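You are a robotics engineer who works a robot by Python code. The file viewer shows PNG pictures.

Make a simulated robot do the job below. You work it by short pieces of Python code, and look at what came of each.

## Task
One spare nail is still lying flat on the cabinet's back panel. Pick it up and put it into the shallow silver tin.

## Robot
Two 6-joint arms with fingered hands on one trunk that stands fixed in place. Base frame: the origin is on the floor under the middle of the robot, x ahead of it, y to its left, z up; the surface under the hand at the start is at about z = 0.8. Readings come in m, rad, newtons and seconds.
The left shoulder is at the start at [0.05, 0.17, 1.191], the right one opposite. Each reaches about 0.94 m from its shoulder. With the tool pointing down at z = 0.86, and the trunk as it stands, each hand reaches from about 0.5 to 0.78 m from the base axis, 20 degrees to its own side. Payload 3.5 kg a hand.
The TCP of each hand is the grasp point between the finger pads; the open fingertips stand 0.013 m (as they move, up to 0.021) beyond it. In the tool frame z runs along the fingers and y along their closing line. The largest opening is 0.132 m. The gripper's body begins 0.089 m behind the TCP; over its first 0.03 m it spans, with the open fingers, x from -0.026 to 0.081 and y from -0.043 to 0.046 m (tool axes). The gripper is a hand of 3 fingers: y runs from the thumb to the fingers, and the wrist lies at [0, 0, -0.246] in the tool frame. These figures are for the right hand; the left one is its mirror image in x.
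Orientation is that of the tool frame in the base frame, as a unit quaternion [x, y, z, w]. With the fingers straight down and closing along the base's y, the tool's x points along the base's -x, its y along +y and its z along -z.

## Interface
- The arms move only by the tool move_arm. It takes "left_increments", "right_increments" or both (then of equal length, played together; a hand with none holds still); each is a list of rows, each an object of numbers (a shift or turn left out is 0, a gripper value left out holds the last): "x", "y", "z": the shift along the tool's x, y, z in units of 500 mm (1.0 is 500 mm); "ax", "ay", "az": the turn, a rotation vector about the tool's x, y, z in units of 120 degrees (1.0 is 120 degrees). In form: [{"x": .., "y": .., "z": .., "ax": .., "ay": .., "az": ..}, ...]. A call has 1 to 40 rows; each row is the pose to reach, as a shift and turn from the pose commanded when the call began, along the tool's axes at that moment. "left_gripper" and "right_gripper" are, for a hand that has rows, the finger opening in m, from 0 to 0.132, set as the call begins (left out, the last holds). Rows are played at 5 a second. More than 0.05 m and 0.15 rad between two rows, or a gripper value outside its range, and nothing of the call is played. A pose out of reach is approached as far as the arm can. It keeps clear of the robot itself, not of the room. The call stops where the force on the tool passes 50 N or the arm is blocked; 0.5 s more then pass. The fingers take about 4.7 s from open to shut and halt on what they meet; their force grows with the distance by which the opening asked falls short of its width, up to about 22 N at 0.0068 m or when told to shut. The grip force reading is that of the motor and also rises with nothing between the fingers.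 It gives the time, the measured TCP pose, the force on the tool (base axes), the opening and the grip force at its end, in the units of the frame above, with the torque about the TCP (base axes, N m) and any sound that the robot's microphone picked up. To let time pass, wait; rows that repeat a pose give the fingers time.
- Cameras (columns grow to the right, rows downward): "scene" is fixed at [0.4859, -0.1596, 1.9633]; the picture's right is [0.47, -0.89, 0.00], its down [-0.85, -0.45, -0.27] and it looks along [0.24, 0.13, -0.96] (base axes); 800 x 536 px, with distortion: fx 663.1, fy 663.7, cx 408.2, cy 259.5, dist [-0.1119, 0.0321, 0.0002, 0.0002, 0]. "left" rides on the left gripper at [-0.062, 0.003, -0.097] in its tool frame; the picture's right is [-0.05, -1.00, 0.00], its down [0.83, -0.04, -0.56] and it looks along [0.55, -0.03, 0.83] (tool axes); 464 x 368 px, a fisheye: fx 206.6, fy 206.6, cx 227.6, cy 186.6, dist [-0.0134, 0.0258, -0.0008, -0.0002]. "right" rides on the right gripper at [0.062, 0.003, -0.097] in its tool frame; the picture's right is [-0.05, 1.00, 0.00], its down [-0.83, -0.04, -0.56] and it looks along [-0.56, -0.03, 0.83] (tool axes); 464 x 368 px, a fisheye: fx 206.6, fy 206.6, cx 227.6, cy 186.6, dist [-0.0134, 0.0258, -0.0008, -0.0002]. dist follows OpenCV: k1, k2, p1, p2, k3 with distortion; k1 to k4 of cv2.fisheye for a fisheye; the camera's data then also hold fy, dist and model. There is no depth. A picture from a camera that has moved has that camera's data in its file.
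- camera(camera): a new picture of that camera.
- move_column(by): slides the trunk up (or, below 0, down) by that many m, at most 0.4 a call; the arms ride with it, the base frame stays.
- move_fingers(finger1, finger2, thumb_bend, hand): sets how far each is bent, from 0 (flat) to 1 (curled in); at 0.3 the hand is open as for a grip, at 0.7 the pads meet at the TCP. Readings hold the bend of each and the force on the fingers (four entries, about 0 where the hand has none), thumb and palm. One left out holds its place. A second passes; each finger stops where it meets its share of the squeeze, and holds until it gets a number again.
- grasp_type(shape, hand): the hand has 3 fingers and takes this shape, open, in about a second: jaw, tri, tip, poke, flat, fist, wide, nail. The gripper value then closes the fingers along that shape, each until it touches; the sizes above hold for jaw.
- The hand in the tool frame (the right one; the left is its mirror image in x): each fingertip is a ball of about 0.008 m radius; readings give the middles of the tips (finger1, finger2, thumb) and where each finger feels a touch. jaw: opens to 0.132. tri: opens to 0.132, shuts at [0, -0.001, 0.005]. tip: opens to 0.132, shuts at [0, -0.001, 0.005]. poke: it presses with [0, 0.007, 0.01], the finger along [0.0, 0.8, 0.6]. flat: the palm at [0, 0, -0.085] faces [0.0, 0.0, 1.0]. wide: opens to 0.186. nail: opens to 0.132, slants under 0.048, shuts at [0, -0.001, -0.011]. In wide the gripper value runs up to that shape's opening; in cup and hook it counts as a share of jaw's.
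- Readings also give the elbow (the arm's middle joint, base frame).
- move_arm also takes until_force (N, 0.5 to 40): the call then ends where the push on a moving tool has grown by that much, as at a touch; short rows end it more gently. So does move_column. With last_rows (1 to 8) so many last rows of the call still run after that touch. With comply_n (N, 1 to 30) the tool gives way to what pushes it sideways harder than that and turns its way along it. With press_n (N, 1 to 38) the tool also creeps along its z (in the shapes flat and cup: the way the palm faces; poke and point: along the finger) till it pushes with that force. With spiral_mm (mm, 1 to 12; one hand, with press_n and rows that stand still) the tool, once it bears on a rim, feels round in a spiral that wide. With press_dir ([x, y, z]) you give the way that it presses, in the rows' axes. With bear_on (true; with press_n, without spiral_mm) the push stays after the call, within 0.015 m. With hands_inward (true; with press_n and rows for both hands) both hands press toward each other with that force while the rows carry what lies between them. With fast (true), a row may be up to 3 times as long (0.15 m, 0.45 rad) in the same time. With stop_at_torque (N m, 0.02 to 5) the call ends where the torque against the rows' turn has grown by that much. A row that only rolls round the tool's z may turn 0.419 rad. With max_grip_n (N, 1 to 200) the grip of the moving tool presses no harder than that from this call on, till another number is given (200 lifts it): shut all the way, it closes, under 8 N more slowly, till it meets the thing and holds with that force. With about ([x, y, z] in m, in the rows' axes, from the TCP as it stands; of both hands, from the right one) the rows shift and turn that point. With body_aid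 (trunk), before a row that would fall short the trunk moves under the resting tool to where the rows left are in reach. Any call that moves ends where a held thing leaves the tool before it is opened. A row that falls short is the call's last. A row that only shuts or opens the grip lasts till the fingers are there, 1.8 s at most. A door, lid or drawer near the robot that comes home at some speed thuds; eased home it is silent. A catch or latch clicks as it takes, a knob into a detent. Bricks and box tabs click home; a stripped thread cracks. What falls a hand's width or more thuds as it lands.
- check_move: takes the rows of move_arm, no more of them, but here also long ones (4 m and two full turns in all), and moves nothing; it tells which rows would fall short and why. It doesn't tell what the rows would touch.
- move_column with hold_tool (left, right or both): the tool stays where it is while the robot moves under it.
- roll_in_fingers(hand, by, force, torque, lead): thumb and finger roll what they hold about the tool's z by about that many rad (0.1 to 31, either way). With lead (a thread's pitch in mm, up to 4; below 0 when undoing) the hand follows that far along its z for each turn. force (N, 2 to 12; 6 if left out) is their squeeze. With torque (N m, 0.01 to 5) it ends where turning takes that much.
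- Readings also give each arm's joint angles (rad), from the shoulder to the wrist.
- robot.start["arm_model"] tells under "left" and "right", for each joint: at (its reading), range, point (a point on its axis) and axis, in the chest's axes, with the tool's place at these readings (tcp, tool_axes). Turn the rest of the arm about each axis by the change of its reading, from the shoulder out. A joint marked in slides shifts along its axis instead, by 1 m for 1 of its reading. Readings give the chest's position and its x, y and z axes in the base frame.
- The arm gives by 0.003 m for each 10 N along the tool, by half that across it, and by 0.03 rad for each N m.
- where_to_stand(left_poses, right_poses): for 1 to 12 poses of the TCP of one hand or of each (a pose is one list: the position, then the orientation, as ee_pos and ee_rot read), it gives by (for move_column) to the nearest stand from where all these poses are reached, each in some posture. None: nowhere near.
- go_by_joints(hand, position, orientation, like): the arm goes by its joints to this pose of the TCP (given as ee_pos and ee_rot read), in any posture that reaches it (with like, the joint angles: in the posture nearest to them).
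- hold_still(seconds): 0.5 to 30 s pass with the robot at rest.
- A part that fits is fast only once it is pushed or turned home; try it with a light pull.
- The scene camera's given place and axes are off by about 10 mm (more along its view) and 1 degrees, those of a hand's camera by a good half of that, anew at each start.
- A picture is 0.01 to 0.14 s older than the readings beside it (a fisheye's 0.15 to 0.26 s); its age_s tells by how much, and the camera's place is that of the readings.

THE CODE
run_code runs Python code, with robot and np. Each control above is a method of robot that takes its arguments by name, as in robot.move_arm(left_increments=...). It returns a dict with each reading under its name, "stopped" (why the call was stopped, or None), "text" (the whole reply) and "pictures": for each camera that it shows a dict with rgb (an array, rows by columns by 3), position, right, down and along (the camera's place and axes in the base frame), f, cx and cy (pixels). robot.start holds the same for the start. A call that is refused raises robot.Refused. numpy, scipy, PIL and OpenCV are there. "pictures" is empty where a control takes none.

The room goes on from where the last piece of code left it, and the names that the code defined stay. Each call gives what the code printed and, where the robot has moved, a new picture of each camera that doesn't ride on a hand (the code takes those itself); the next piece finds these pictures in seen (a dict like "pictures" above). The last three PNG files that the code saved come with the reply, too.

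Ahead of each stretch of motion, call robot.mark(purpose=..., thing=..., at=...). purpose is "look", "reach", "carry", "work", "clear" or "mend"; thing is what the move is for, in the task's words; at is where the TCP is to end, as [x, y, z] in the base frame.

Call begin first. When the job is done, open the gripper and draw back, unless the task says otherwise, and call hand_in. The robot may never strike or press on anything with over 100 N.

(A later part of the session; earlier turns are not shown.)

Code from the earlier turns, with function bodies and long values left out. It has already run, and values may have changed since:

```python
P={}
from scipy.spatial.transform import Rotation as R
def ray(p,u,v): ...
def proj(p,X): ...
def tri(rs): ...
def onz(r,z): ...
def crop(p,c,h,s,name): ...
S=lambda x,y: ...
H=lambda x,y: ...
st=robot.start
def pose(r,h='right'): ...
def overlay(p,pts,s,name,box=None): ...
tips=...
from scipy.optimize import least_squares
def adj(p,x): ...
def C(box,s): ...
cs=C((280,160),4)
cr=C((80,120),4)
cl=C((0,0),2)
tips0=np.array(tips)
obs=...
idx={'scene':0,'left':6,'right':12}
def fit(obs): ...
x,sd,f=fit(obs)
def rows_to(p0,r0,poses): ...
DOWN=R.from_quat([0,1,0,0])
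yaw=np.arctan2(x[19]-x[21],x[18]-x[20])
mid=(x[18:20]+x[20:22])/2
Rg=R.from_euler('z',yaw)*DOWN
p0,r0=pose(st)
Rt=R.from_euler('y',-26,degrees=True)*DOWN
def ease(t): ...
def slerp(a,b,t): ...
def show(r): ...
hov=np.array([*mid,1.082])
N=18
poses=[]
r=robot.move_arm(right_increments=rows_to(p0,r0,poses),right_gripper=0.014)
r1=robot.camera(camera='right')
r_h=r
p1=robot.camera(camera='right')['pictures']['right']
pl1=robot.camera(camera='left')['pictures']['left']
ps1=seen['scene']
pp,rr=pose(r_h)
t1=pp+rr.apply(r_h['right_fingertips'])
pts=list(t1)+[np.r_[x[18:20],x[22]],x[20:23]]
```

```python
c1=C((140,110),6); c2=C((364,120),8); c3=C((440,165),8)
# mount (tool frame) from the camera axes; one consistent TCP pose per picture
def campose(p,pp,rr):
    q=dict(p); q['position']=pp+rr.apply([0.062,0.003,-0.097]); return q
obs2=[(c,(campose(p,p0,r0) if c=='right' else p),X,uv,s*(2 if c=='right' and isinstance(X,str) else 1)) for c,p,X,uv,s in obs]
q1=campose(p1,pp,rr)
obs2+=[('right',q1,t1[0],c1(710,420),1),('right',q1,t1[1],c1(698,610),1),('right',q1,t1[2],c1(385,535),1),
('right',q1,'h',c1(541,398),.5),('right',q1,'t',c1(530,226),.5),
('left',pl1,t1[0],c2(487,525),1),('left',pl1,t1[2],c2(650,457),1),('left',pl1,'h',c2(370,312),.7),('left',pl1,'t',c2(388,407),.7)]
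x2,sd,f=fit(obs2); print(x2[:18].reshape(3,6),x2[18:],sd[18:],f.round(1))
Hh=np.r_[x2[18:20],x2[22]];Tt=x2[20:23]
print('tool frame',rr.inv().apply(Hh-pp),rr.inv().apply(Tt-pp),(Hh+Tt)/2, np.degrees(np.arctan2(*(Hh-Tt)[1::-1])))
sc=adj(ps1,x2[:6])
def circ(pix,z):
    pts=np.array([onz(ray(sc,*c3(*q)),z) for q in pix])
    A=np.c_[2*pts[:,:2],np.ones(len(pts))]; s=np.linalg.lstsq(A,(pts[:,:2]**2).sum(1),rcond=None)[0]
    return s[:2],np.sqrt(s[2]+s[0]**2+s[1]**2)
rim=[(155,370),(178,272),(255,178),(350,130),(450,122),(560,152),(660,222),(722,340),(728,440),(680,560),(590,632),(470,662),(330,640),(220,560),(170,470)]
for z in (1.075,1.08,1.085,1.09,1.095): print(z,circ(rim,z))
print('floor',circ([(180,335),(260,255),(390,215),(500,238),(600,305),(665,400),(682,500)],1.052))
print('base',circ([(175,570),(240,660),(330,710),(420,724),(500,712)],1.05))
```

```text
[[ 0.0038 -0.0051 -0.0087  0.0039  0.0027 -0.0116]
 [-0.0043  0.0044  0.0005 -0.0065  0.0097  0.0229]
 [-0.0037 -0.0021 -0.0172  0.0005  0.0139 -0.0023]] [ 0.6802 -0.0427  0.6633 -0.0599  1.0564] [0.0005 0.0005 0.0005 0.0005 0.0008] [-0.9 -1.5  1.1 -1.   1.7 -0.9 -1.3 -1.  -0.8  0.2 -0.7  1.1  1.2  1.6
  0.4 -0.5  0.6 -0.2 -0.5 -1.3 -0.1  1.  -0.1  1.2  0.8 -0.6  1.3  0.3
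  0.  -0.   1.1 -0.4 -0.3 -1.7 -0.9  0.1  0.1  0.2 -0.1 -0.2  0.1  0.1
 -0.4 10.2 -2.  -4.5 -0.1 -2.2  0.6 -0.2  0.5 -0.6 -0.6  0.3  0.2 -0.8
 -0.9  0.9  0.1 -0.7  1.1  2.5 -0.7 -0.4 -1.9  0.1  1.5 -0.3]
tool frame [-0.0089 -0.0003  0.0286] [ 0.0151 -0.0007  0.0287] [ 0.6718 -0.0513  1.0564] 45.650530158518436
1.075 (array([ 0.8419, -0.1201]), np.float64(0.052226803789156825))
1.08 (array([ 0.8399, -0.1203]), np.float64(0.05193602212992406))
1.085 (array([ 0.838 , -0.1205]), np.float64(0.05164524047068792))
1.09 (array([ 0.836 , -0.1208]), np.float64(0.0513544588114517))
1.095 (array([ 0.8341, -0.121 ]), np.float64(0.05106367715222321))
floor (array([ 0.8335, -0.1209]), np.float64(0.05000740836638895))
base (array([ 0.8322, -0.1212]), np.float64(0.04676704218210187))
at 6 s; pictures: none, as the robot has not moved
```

```python
obs2[21]=('left',pl1,t1[1],c2(487,525),1)
x2,sd,f=fit(obs2); print(x2[:18].reshape(3,6),x2[18:],sd[18:],f.round(1))
Hh=np.r_[x2[18:20],x2[22]];Tt=x2[20:23]
print('tool frame',rr.inv().apply(Hh-pp),rr.inv().apply(Tt-pp),(Hh+Tt)/2, np.degrees(np.arctan2(*(Hh-Tt)[1::-1])))
sc=adj(ps1,x2[:6])
for z in (1.08,1.085,1.09,1.095): print(z,circ(rim,z))
print('floor',circ([(180,335),(260,255),(390,215),(500,238),(600,305),(665,400),(682,500)],1.052))
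c=robot.check_move(right_increments=[dict(z=0.0)]); print(c['text'])
for i in range(3):
    q=robot.camera(camera='right')['pictures']['right']; print(q['position'],q['along'])
```

```text
[[ 0.0033 -0.0032 -0.009   0.007   0.0032 -0.0097]
 [-0.0025  0.0035  0.0013 -0.0033  0.001   0.0068]
 [-0.0028 -0.0023 -0.0162 -0.002   0.0063 -0.0049]] [ 0.6826 -0.0412  0.6655 -0.0586  1.052 ] [0.0005 0.0005 0.0005 0.0005 0.0008] [-1.  -0.6  1.2 -0.3  1.7 -0.2 -1.2 -0.5  0.2  0.2  0.1  1.2  1.2  1.3
  0.  -0.4  0.2 -0.1 -0.3  0.6 -0.2  0.2 -0.1  0.6  0.3 -0.6  0.7  0.4
 -0.5  0.3  0.7  0.6  0.2 -1.8 -0.5  0.2  0.   0.1 -0.4 -0.5 -0.3  0.6
  0.3  0.1  0.   0.2 -0.6 -1.8  0.2  0.8  0.4 -0.4 -0.6  0.5  0.2 -0.6
 -0.5  0.7  0.1 -0.4  0.1  0.8 -0.6 -0.5 -1.8 -0.2  0.7 -0.5]
tool frame [-0.0117 -0.0009  0.0331] [ 0.0127 -0.0013  0.0332] [ 0.674  -0.0499  1.052 ] 45.598815216088134
1.08 (array([ 0.8409, -0.1201]), np.float64(0.05201149383248105))
1.085 (array([ 0.8389, -0.1204]), np.float64(0.05172021282980729))
1.09 (array([ 0.837 , -0.1206]), np.float64(0.05142893182712639))
1.095 (array([ 0.835 , -0.1208]), np.float64(0.05113765082445422))
floor (array([ 0.8346, -0.1206]), np.float64(0.050033639165510485))
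every row is in reach
right fingertips at the last pose, as now bent (base frame): [[0.654, -0.047, 1.095], [0.671, -0.03, 1.095], [0.684, -0.061, 1.096]]
[ 0.6262 -0.0901  1.1816] [ 0.4112  0.3663 -0.8347]
[ 0.6262 -0.0901  1.1816] [ 0.4112  0.3663 -0.8347]
[ 0.6262 -0.0901  1.1816] [ 0.4112  0.3663 -0.8347]
at 6 s; pictures: scene
```

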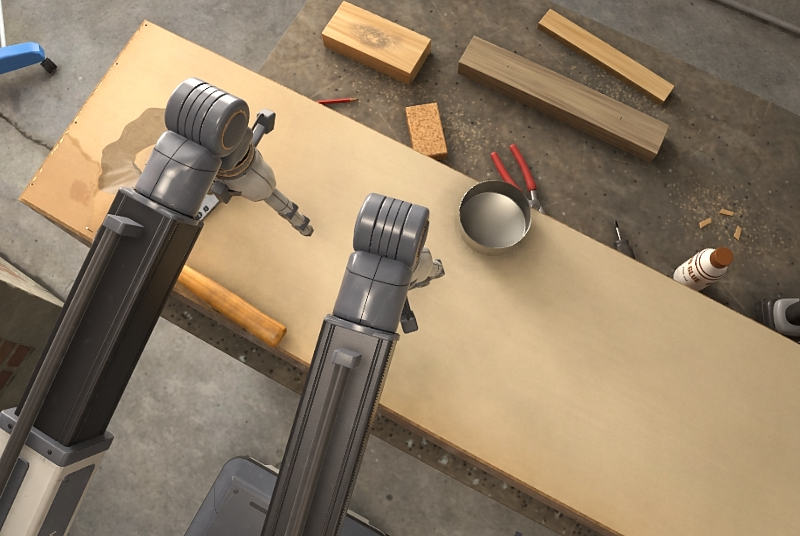

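```python
robot.mark(purpose='reach',thing='spare nail',at=[0.674,-0.050,1.055])
rows=[dict(x=0.0008*ease(i/5)/.5,y=-0.0002*ease(i/5)/.5,z=0.026*ease(i/5)/.5,az=-0.7/120*ease(i/5)) for i in range(1,6)]
r=robot.move_arm(right_increments=rows); show(r)
p2=robot.camera(camera='right')['pictures']['right']
pl2=robot.camera(camera='left')['pictures']['left']
pp2,rr2=pose(r); t2=pp2+rr2.apply(r['right_fingertips'])
overlay(adj(campose(p2,pp2,rr2),x2[12:18]),list(t2)+[Hh,Tt],6,'right.png',(140,110,320,270))
overlay(adj(pl2,x2[6:12]),list(t2)+[Hh,Tt],8,'left.png',(364,120,464,240))
```

```text
stopped None
t: 7.0
right_ee_pos: [0.6726, -0.0497, 1.0575]
right_ee_rot: [-0.388, 0.922, -0.001, 0.001]
right_ft_force: [0.3, 1.5, 0.1]
right_ft_torque: [0.01, 0.02, 0.01]
right_opening: 0.0141
right_grip_force: 0.0
right_shape: nail
right_bend: [0.71, 0.71, 0.56]
right_finger forces: [0.0, 0.1, 0.0, 0.0, 0.0, 0.0]
right_fingertips: [[0.0127, 0.0155, -0.0113], [-0.0122, 0.0149, -0.0111], [0.0001, -0.0162, -0.0122]]
right_joint angles: [-0.19, 1.751, 0.0, 0.222, -0.002, -1.747, -2.178]
right_elbow: [0.5746, -0.0719, 1.2868]
right joints allow a turn about the tool's z of: [5.061, -0.698]
trunk travel left (down, up): [-0.676, 0.034]
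at 7 s; pictures: scene, right.png, left.png
```

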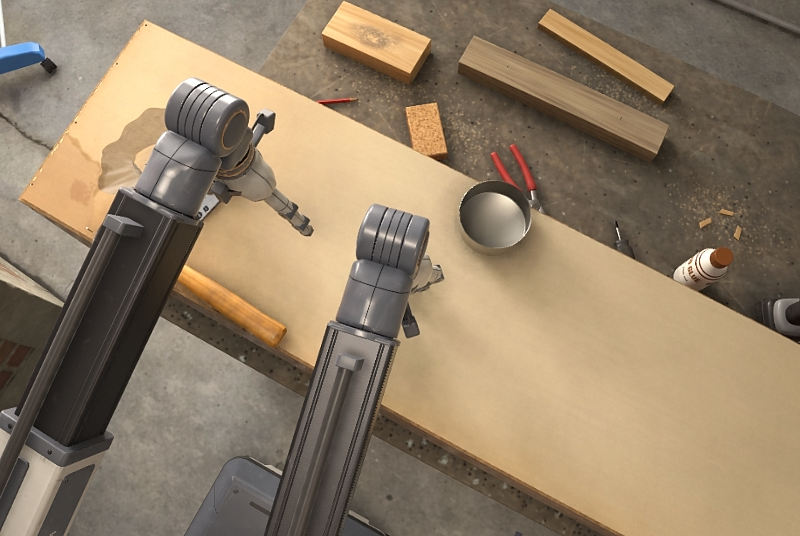

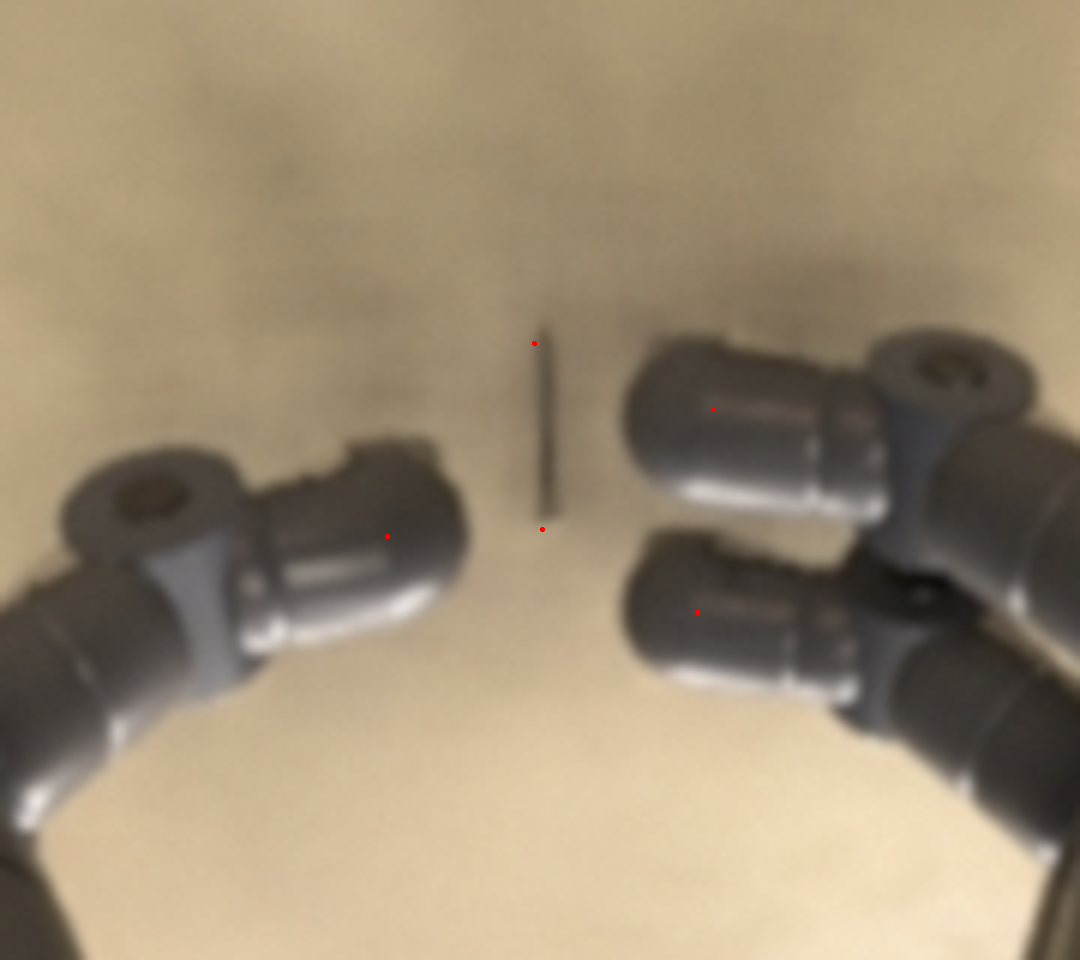

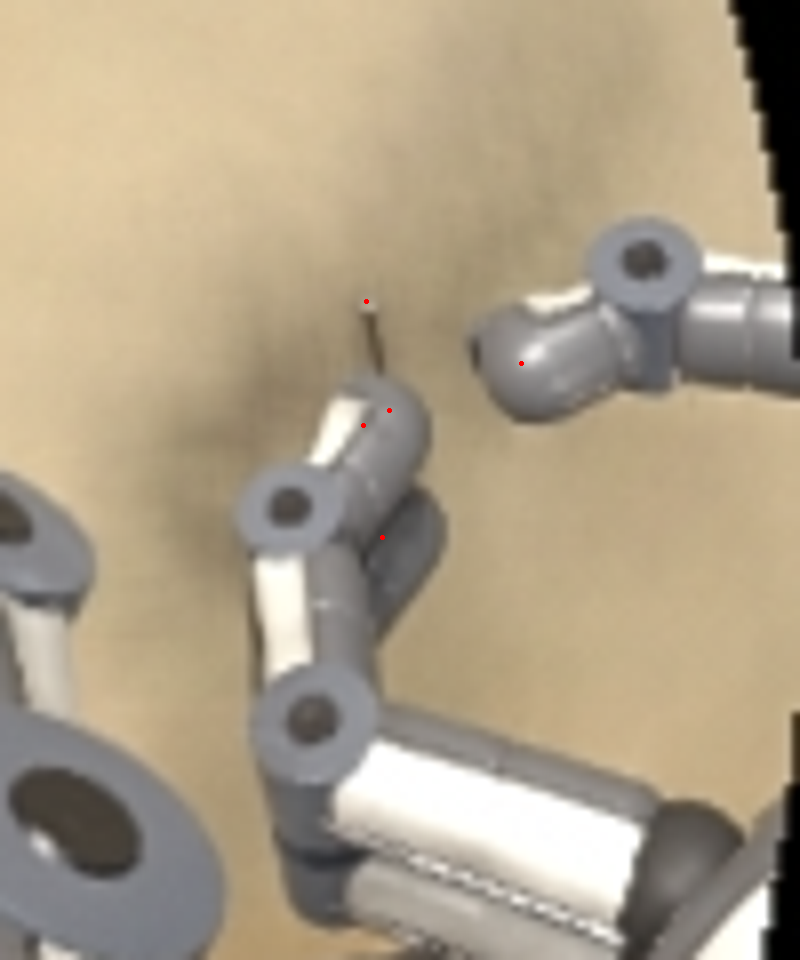

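```python
robot.mark(purpose='reach',thing='spare nail',at=[0.673,-0.050,1.049])
r=robot.move_arm(right_increments=[dict(z=0.002/.5),dict(z=0.003/.5),dict(z=0.003/.5),dict(z=0.003/.5),dict(z=0.003/.5)],press_n=3); show(r)
p3=robot.camera(camera='right')['pictures']['right']
overlay(p3,[],6,'left.png',(140,110,320,270))
if r['right_ft_force'][2]>1.5:
    r=robot.move_arm(right_increments=[dict(z=0)]*3,right_gripper=0.0,max_grip_n=5,press_n=3); show(r)
    p4=robot.camera(camera='right')['pictures']['right']
    overlay(p4,[],6,'right.png',(140,110,320,270))
```

```text
stopped None
t: 8.2
right_ee_pos: [0.6726, -0.05, 1.0498]
right_ee_rot: [-0.388, 0.922, -0.001, 0.001]
right_ft_force: [-0.2, 0.6, 0.7]
right_mean force: [0.16, -0.04, 0.03]
right_ft_torque: [0.0, -0.02, 0.02]
right_opening: 0.0141
right_grip_force: 0.2
right_shape: nail
right_bend: [0.71, 0.71, 0.56]
right_finger forces: [0.0, 0.0, 0.1, 0.0, 0.0, 0.0]
right_fingertips: [[0.0127, 0.0155, -0.0113], [-0.0122, 0.0149, -0.0111], [0.0001, -0.0162, -0.0122]]
right_joint angles: [-0.19, 1.738, 0.0, 0.222, -0.002, -1.735, -2.178]
right_elbow: [0.5714, -0.0706, 1.2813]
right joints allow a turn about the tool's z of: [5.061, -0.698]
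trunk travel left (down, up): [-0.676, 0.034]
at 8 s; pictures: scene, left.png
```

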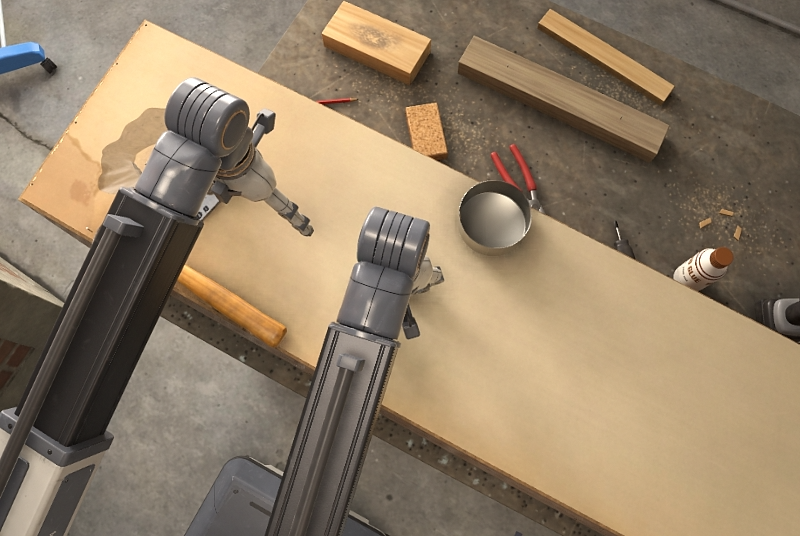

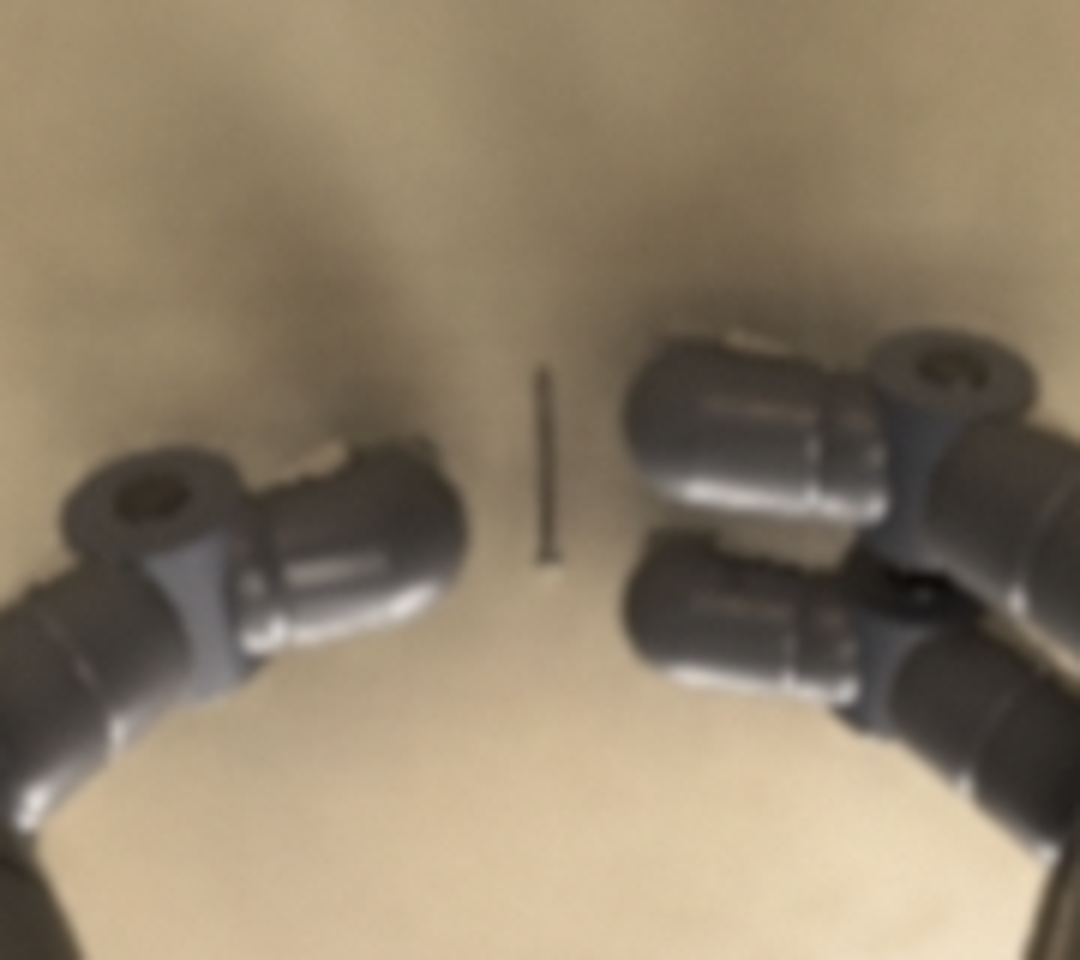

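```python
r=robot.move_arm(right_increments=[dict(z=0)]*7,press_n=3); show(r)
if r['right_mean force'][2]>1.0 or sum(r['right_finger forces'])>1.8:
    r=robot.move_arm(right_increments=[dict(z=0)]*3,right_gripper=0.0,max_grip_n=5,press_n=3); show(r)
p4=robot.camera(camera='right')['pictures']['right']
overlay(p4,[],6,'right.png',(140,110,320,270))
overlay(robot.camera(camera='left')['pictures']['left'],[],8,'left.png',(364,120,464,240))
```

```text
stopped None
t: 9.8
right_ee_pos: [0.6735, -0.051, 1.0465]
right_ee_rot: [-0.388, 0.922, -0.001, 0.001]
right_ft_force: [-0.8, 0.4, 3.4]
right_mean force: [0.13, 0.11, 2.22]
right_ft_torque: [0.01, 0.04, -0.01]
right_opening: 0.0141
right_grip_force: 0.0
right_shape: nail
right_bend: [0.71, 0.71, 0.56]
right_finger forces: [1.9, 1.6, 0.0, 0.0, 0.8, 0.1]
right_fingertips: [[0.0127, 0.0155, -0.0113], [-0.0122, 0.0149, -0.0111], [0.0001, -0.0162, -0.0122]]
right_touch: [[0.0125, 0.0145, -0.0027], [-0.012, 0.0151, -0.0032], [0.0, -0.0164, -0.003]]
right_joint angles: [-0.19, 1.731, 0.0, 0.222, 0.0, -1.728, -2.178]
right_elbow: [0.5731, -0.0707, 1.2791]
right joints allow a turn about the tool's z of: [5.061, -0.698]
trunk travel left (down, up): [-0.676, 0.034]
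stopped None
t: 11.6
right_ee_pos: [0.6736, -0.0512, 1.0461]
right_ee_rot: [-0.388, 0.922, -0.001, 0.001]
right_ft_force: [-0.2, 0.6, 2.9]
right_mean force: [-0.41, 0.36, 2.64]
right_ft_torque: [0.02, 0.01, -0.01]
right_opening: 0.0
right_grip_force: 4.6
right_shape: nail
right_bend: [0.76, 0.76, 0.88]
right_finger forces: [3.0, 2.4, 0.0, 0.1, 3.7, 0.1]
right_fingertips: [[0.0122, 0.005, -0.0103], [-0.0122, 0.0049, -0.0111], [0.0001, -0.0082, -0.0125]]
right_touch: [[0.0116, 0.0021, -0.0036], [-0.0127, 0.0013, -0.0038], [-0.0009, -0.0033, -0.005]]
right_joint angles: [-0.19, 1.731, 0.0, 0.222, 0.0, -1.728, -2.18]
right_elbow: [0.5763, -0.0701, 1.2785]
right joints allow a turn about the tool's z of: [5.061, -0.698]
trunk travel left (down, up): [-0.676, 0.034]
at 12 s; pictures: scene, right.png, left.png
```

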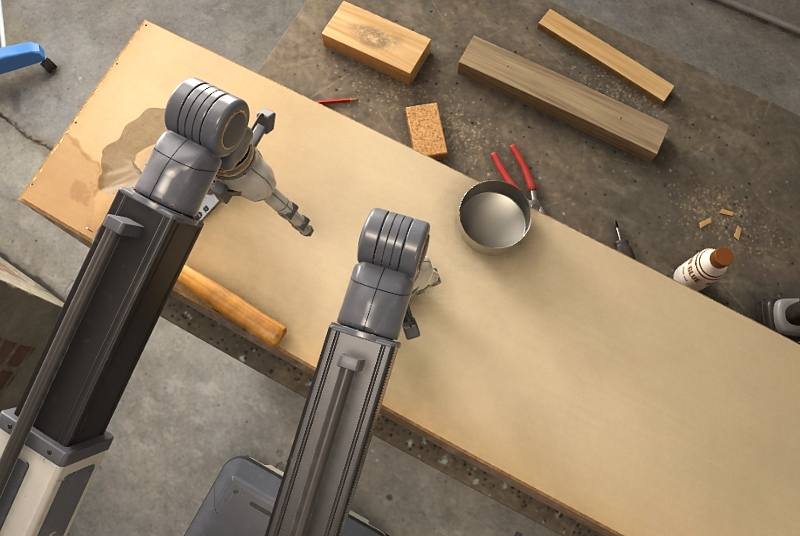

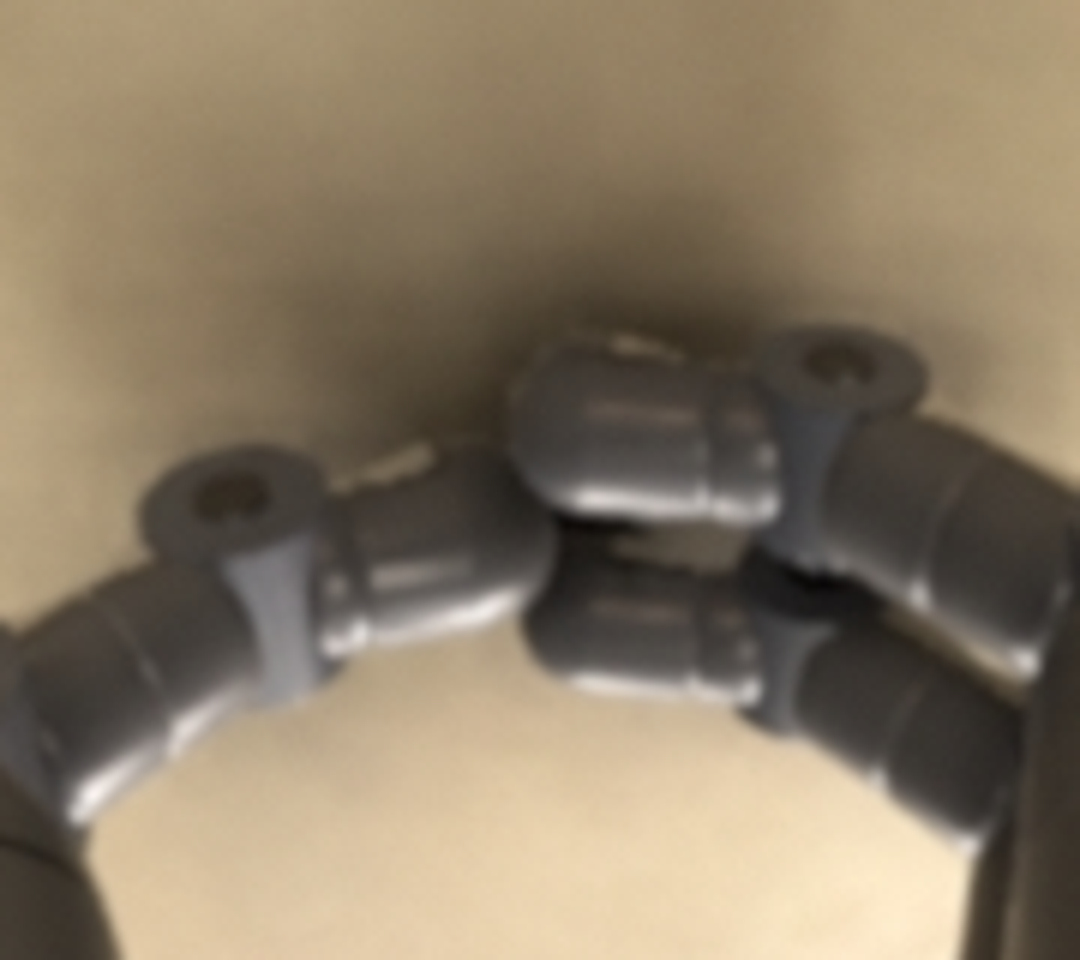

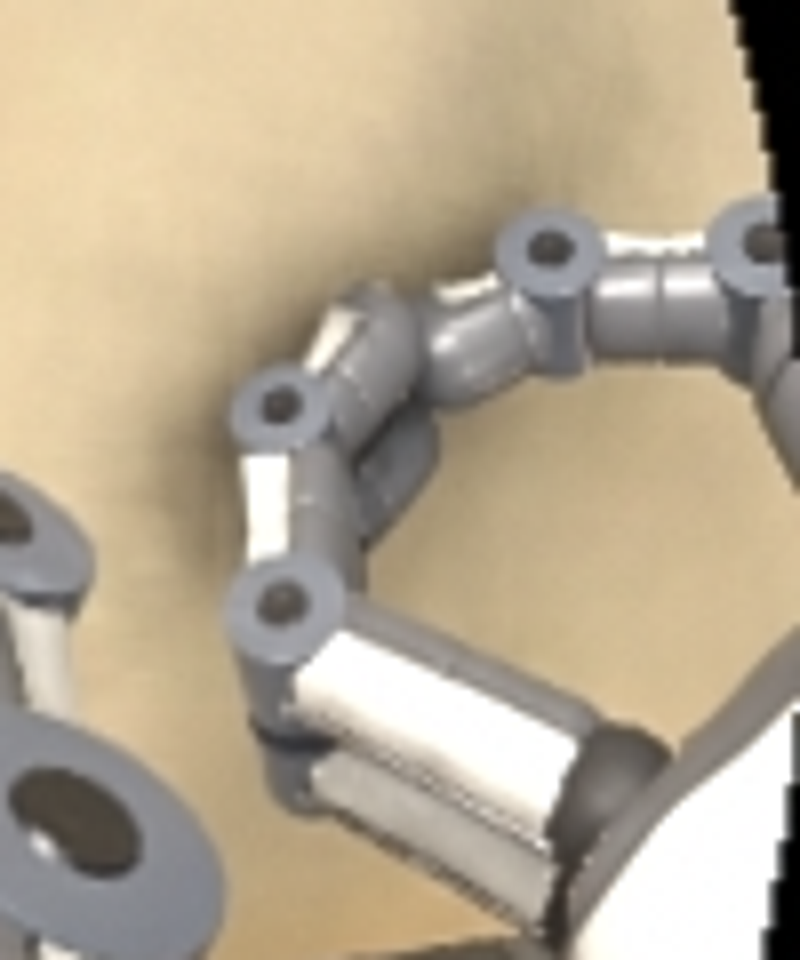

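```python
robot.mark(purpose='carry',thing='spare nail',at=[0.673,-0.051,1.094])
r=robot.move_arm(right_increments=[dict(z=-d/.5) for d in (0.004,0.010,0.018,0.026,0.034,0.042,0.048)]); show(r)
p5=robot.camera(camera='right')['pictures']['right']
overlay(p5,[],6,'right.png',(140,100,320,260))
overlay(robot.camera(camera='left')['pictures']['left'],[],8,'left.png',(364,120,464,240))
```

```text
stopped None
t: 13.4
right_ee_pos: [0.6725, -0.05, 1.0938]
right_ee_rot: [-0.388, 0.922, -0.001, 0.001]
right_ft_force: [0.7, 0.5, -0.1]
right_ft_torque: [0.01, -0.04, -0.01]
right_opening: 0.0
right_grip_force: 5.2
right_shape: nail
right_bend: [0.76, 0.76, 0.88]
right_finger forces: [1.7, 1.4, 0.0, 0.0, 3.3, 0.0]
right_fingertips: [[0.0122, 0.005, -0.0103], [-0.0122, 0.0049, -0.0111], [0.0001, -0.0082, -0.0125]]
right_touch: [[0.0112, -0.0005, -0.0048], [-0.0118, -0.0009, -0.0047], [-0.001, -0.0012, -0.0047]]
right_joint angles: [-0.19, 1.803, 0.0, 0.229, -0.002, -1.799, -2.178]
right_elbow: [0.5764, -0.0683, 1.3189]
right joints allow a turn about the tool's z of: [5.061, -0.698]
trunk travel left (down, up): [-0.676, 0.034]
at 13 s; pictures: scene, right.png, left.png
```

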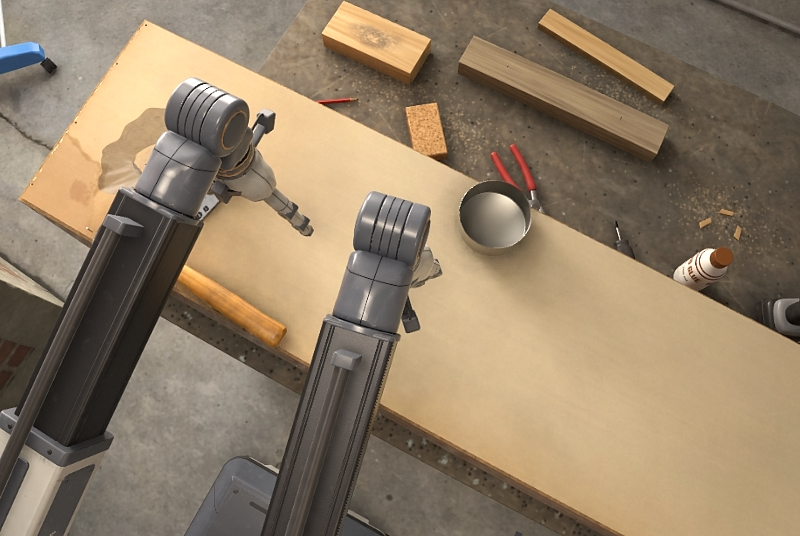

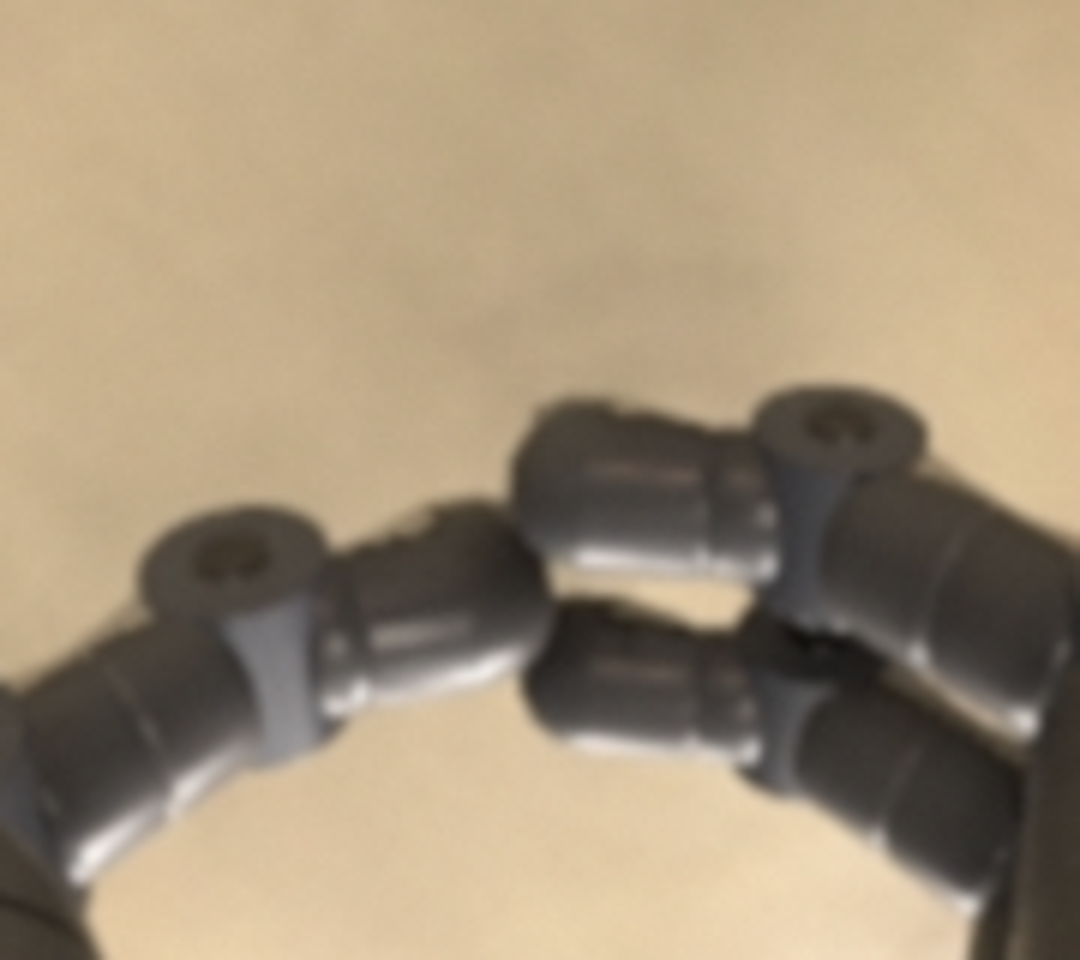

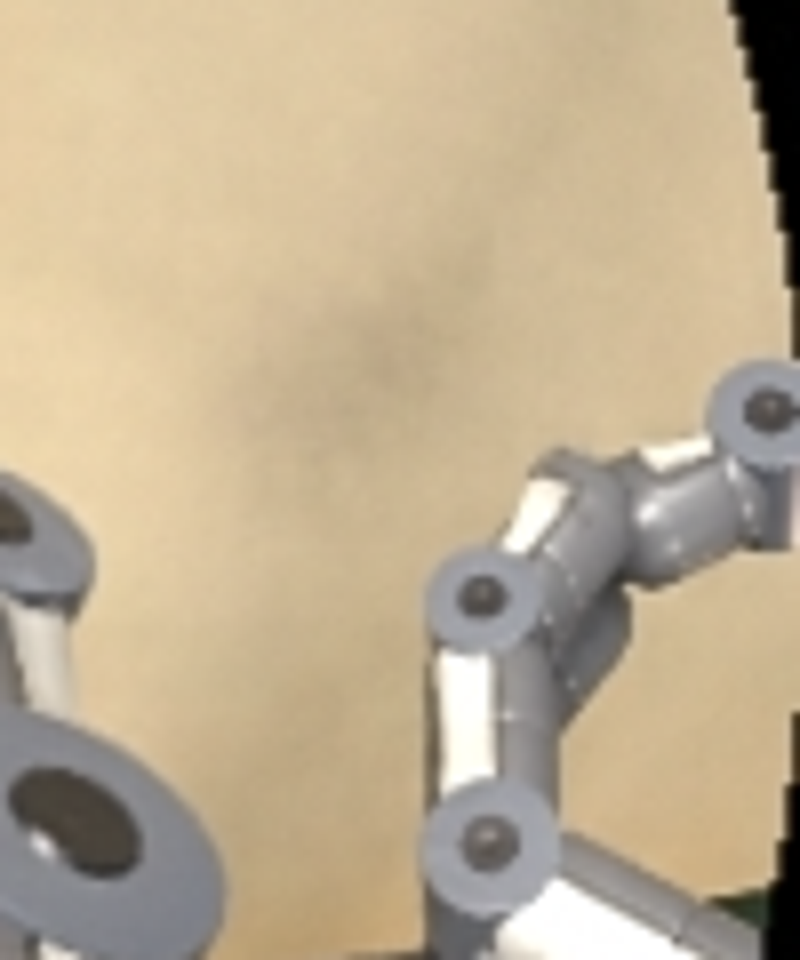

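```python
r_l=r; pL,rL=pose(r_l)
q5=adj(campose(p5,pL,rL),x2[12:18]); q0=adj(campose(P['right'],p0,r0),x2[12:18])
def ring(c,rad,z,n=48): return [np.array([c[0]+rad*np.cos(a),c[1]+rad*np.sin(a),z]) for a in np.linspace(0,2*np.pi,n,endpoint=False)]
tc=np.array([0.835,-0.121])
rg=ring(tc,0.0512,1.093)+ring(tc,0.0512,1.05)
overlay(q5,rg,3,'right.png')
overlay(q0,rg,6,'s.png',(200,220,350,340))
pl5=robot.camera(camera='left')['pictures']['left']
overlay(adj(pl5,x2[6:12]),[],4,'left.png',(300,100,464,368))
```

```text
at 13 s; pictures: right.png, s.png, left.png
```

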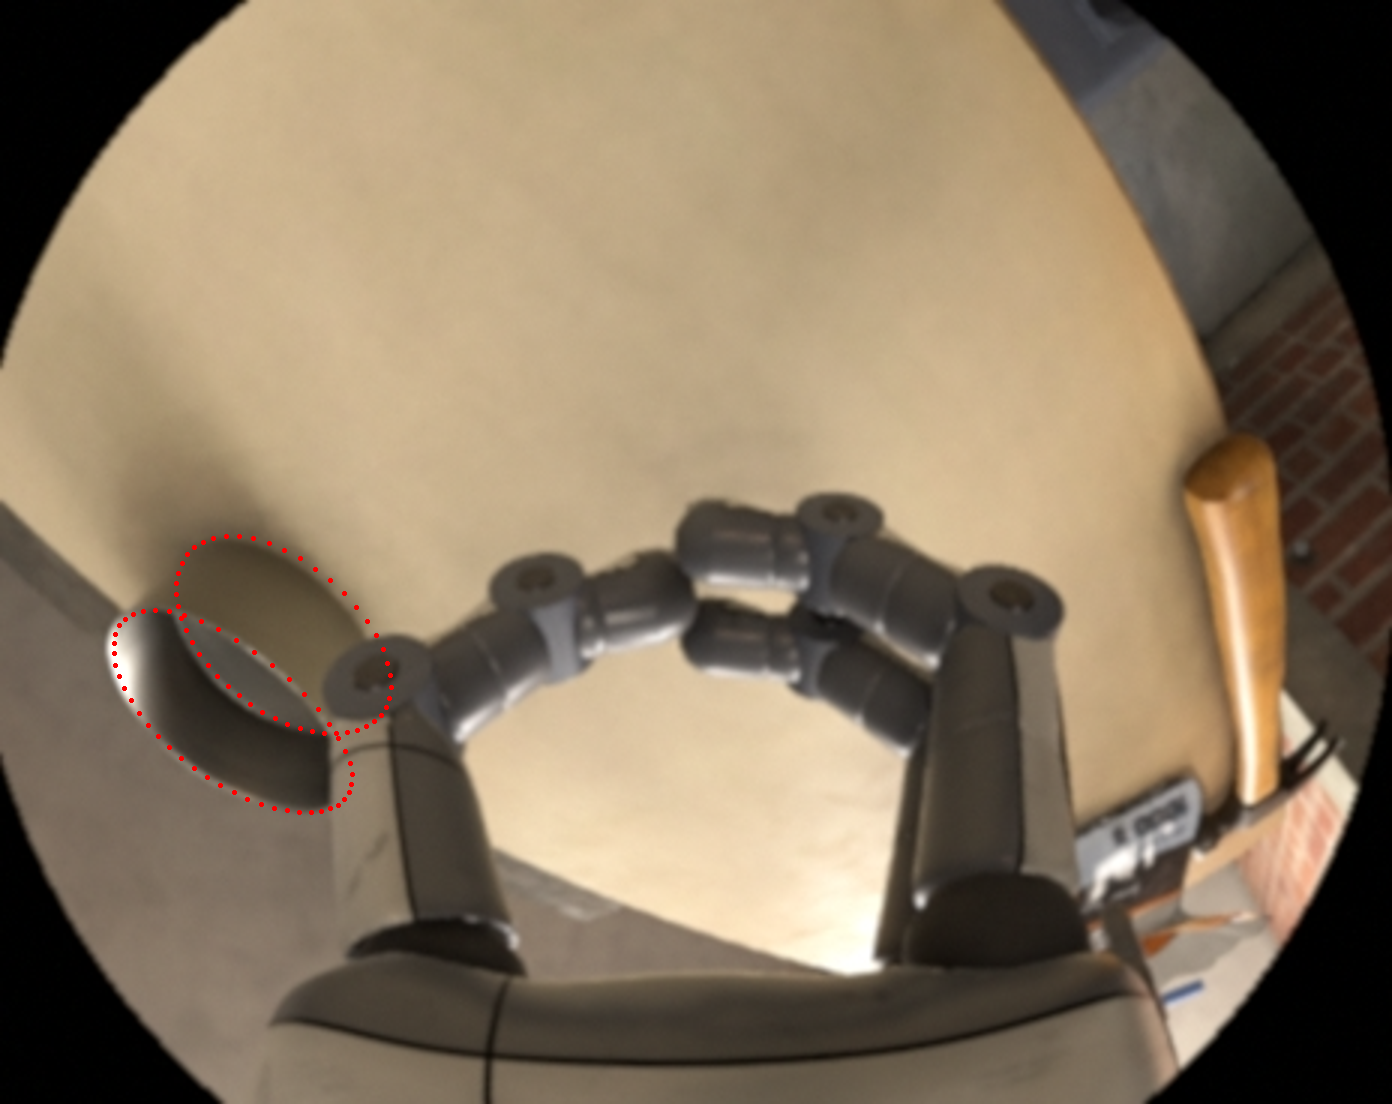

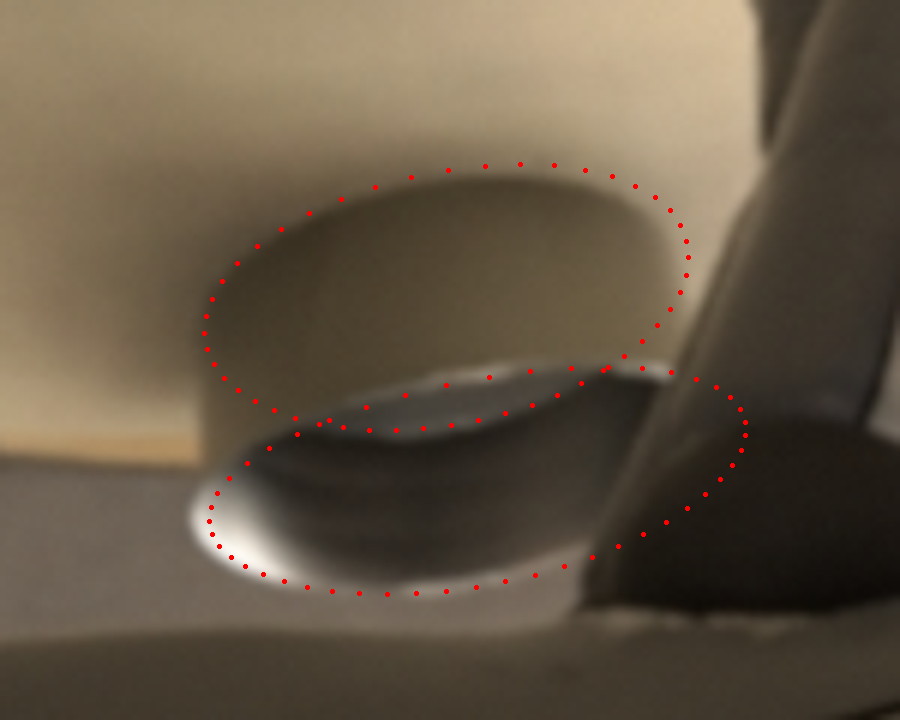

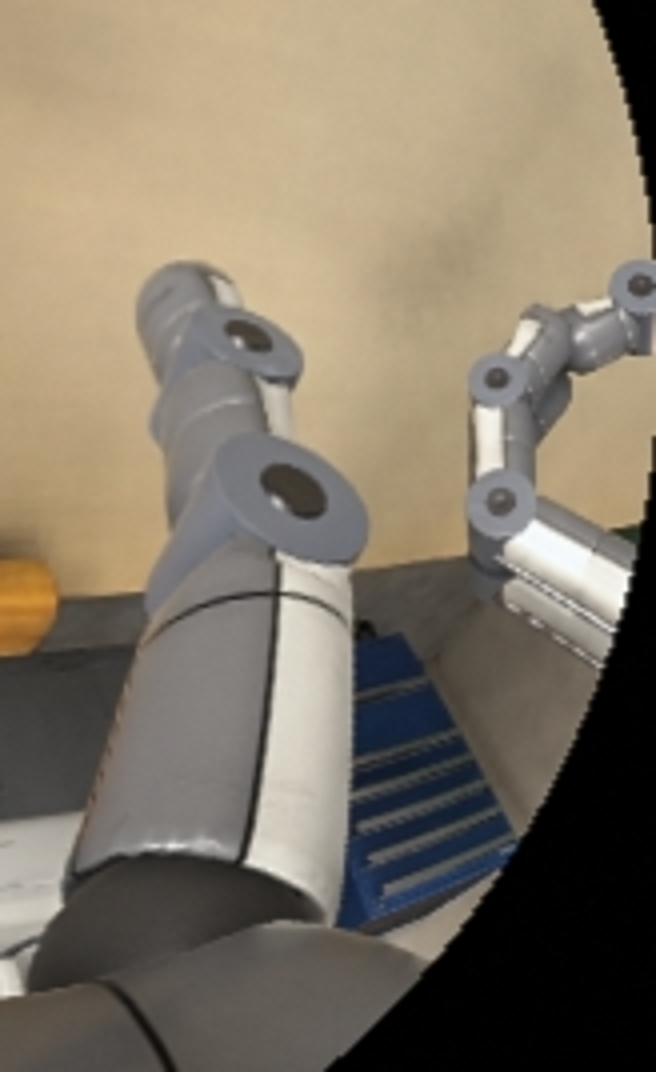

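```python
c4=C((0,0),3)
def intool(px,xx):
    o,d=ray(q5,*c4(*px)); o=rL.inv().apply(o-pL); d=rL.inv().apply(d)
    return o+d*(xx-o[0])/d[0]
kf1=intool((840,516),0.022);kf2=intool((1010,600),0.023);kt1=intool((536,580),0.011);kt2=intool((378,675),0.012)
print(kf1,kf2,kt1,kt2)
def handpts(op):
    out=[]
    for xx,ch in [(0.0122,[(0.005+op,-0.011),(kf1[1]+op*.8,kf1[2]),(kf2[1]+op*.6,kf2[2]),(0.035,-0.09)]),(-0.0122,[(0.005+op,-0.011),(kf1[1]+op*.8,kf1[2]),(kf2[1]+op*.6,kf2[2]),(0.035,-0.09)]),(0,[(-0.008-op,-0.0125),(kt1[1]-op*.8,kt1[2]),(kt2[1]-op*.6,kt2[2]),(-0.035,-0.09)])]:
        rad=[0.009,0.0105,0.012,0.013]
        for k in range(3):
            for t in np.linspace(0,1,8):
                yz=np.array(ch[k])*(1-t)+np.array(ch[k+1])*t
                out.append([xx,*yz,rad[k]*(1-t)+rad[k+1]*t])
    return np.array(out)
tc=np.array([0.836,-0.123]); ZR=1.093
def clear(p,rot,op):
    h=handpts(op); X=p+rot.apply(h[:,:3])
    dr=np.abs(np.linalg.norm(X[:,:2]-tc,axis=1)-0.0505); dz=np.maximum(X[:,2]-ZR,0)
    return (np.hypot(dr,dz)-h[:,3]).min()
from scipy.optimize import minimize
az=np.arctan2(tc[1]+.17,tc[0]-.05)
def Rrel(yw,tilt): return R.from_euler('z',az)*R.from_euler('y',-tilt,degrees=True)*R.from_euler('z',np.radians(yw)-az)*DOWN
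for yw in (3,20,45):
  for z in (1.08,1.075,1.07,1.065):
    Rr=Rrel(yw,26)
    s=minimize(lambda v:-clear(np.r_[v,z],Rr,0.008),tc+[.008,0],method='Nelder-Mead',options=dict(initial_simplex=[tc,tc+[.01,0],tc+[0,.005]],xatol=1e-4,fatol=1e-5))
    w=np.r_[s.x,z]+Rr.apply([0,0,-.246])
    print(yw,z,s.x,round(-s.fun,4),round(np.linalg.norm(w-[.05,-.17,1.191]),4))
```

```text
[ 0.022   0.0248 -0.0211] [ 0.023   0.0444 -0.0472] [ 0.011  -0.0283 -0.0207] [ 0.012  -0.0494 -0.0465]
3 1.08 [ 0.8539 -0.1221] 0.0043 0.7061
3 1.075 [ 0.8553 -0.1219] 0.0011 0.7068
3 1.07 [ 0.8571 -0.1215] -0.0022 0.7078
3 1.065 [ 0.8578 -0.1213] -0.0054 0.7079
20 1.08 [ 0.8556 -0.1242] 0.0036 0.7077
20 1.075 [ 0.8562 -0.1244] 0.0002 0.7075
20 1.07 [ 0.8575 -0.1245] -0.003 0.708
20 1.065 [ 0.8295 -0.1195] -0.0091 0.68
45 1.08 [ 0.8621 -0.1264] 0.0032 0.714
45 1.075 [ 0.8619 -0.1257] -0.0004 0.7131
45 1.07 [ 0.8245 -0.117 ] -0.009 0.6759
45 1.065 [ 0.8396 -0.118 ] -0.0096 0.6901
at 13 s; pictures: none, as the robot has not moved
```

```python
for yw in (3,20,40):
 for z in (1.083,1.08):
  best=None
  for tilt in np.arange(24,40,1.):
    Rr=Rrel(yw,tilt)
    for xx in np.arange(.84,.872,.002):
      for yy in np.arange(-.13,-.118,.001):
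        p=np.array([xx,yy,z]); w=p+Rr.apply([0,0,-.246])
        if np.linalg.norm(w-[.05,-.17,1.191])>0.691: continue
        c=clear(p,Rr,0.008)
        if best is None or c>best[0]: best=(c,tilt,p)
  print(yw,best)
```

```text
3 (np.float64(0.005216034551168494), np.float64(30.0), array([ 0.854, -0.123,  1.083]))
3 (np.float64(0.0033231083966622256), np.float64(30.0), array([ 0.854, -0.123,  1.08 ]))
20 (np.float64(0.004576338414884846), np.float64(30.0), array([ 0.854, -0.128,  1.083]))
20 (np.float64(0.0022554480710339515), np.float64(30.0), array([ 0.854, -0.128,  1.08 ]))
40 (np.float64(0.0036412114345615726), np.float64(33.0), array([ 0.866, -0.13 ,  1.083]))
40 (np.float64(0.0017251298323688203), np.float64(33.0), array([ 0.866, -0.129,  1.08 ]))
at 13 s; pictures: none, as the robot has not moved
```

```python
Rr=Rrel(3,30); pe=np.array([0.850,-0.123,1.100])
B=[pL,pL+[0.02,-0.015,0.035],pe+[-0.03,0.005,0.04],pe]
bez=lambda B,s:(1-s)**3*B[0]+3*s*(1-s)**2*B[1]+3*s*s*(1-s)*B[2]+s**3*B[3]
N=16
poses=[(bez(B,ease(i/N)),slerp(rL,Rr,ease(min(1,i/(N-1))))) for i in range(1,N+1)]
cl_=[round(clear(p,q,0),3) for p,q in poses]; print(cl_)
rows=rows_to(pL,rL,poses)
c=robot.check_move(right_increments=rows+rows_to(pL,rL,[([0.854,-0.123,1.083],Rr)])); print(c['text'])
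if 'every row is in reach' in c['text'] and min(cl_)>0.01:
    robot.mark(purpose='carry',thing='spare nail',at=[0.854,-0.123,1.083])
    r=robot.move_arm(right_increments=rows); show(r)
    p6=robot.camera(camera='right')['pictures']['right']
    p6p,r6=pose(r)
    q6=adj(campose(p6,p6p,r6),x2[12:18])
    overlay(q6,ring(tc,0.0512,1.092)+ring(tc,0.05,1.051),4,'right.png',(90,40,370,300))
```

```text
[np.float64(0.084), np.float64(0.085), np.float64(0.085), np.float64(0.083), np.float64(0.076), np.float64(0.066), np.float64(0.056), np.float64(0.046), np.float64(0.037), np.float64(0.027), np.float64(0.025), np.float64(0.026), np.float64(0.024), np.float64(0.023), np.float64(0.021), np.float64(0.021)]
every row is in reach
right fingertips at the last pose, as now bent (base frame): [[0.838, -0.119, 1.086], [0.859, -0.118, 1.098], [0.848, -0.132, 1.093]]
stopped None
t: 17.0
right_ee_pos: [0.8499, -0.123, 1.0985]
right_ee_rot: [-0.024, 0.966, 0.011, 0.257]
right_ft_force: [0.0, -0.3, 0.1]
right_ft_torque: [-0.02, 0.04, 0.0]
right_opening: 0.0
right_grip_force: 5.3
right_shape: nail
right_bend: [0.76, 0.76, 0.88]
right_finger forces: [1.7, 1.4, 0.0, 0.0, 3.5, 0.1]
right_fingertips: [[0.0122, 0.005, -0.0103], [-0.0122, 0.0049, -0.0111], [0.0001, -0.0082, -0.0125]]
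right_touch: [[0.0113, -0.0011, -0.0054], [-0.0121, -0.0009, -0.0046], [-0.0014, -0.0022, -0.0047]]
right_joint angles: [-0.056, 1.751, 0.0, 0.269, 0.005, -1.229, -1.566]
right_elbow: [0.6272, -0.1365, 1.2972]
right joints allow a turn about the tool's z of: [4.538, -1.396]
trunk travel left (down, up): [-0.676, 0.034]
at 17 s; pictures: scene, right.png
```

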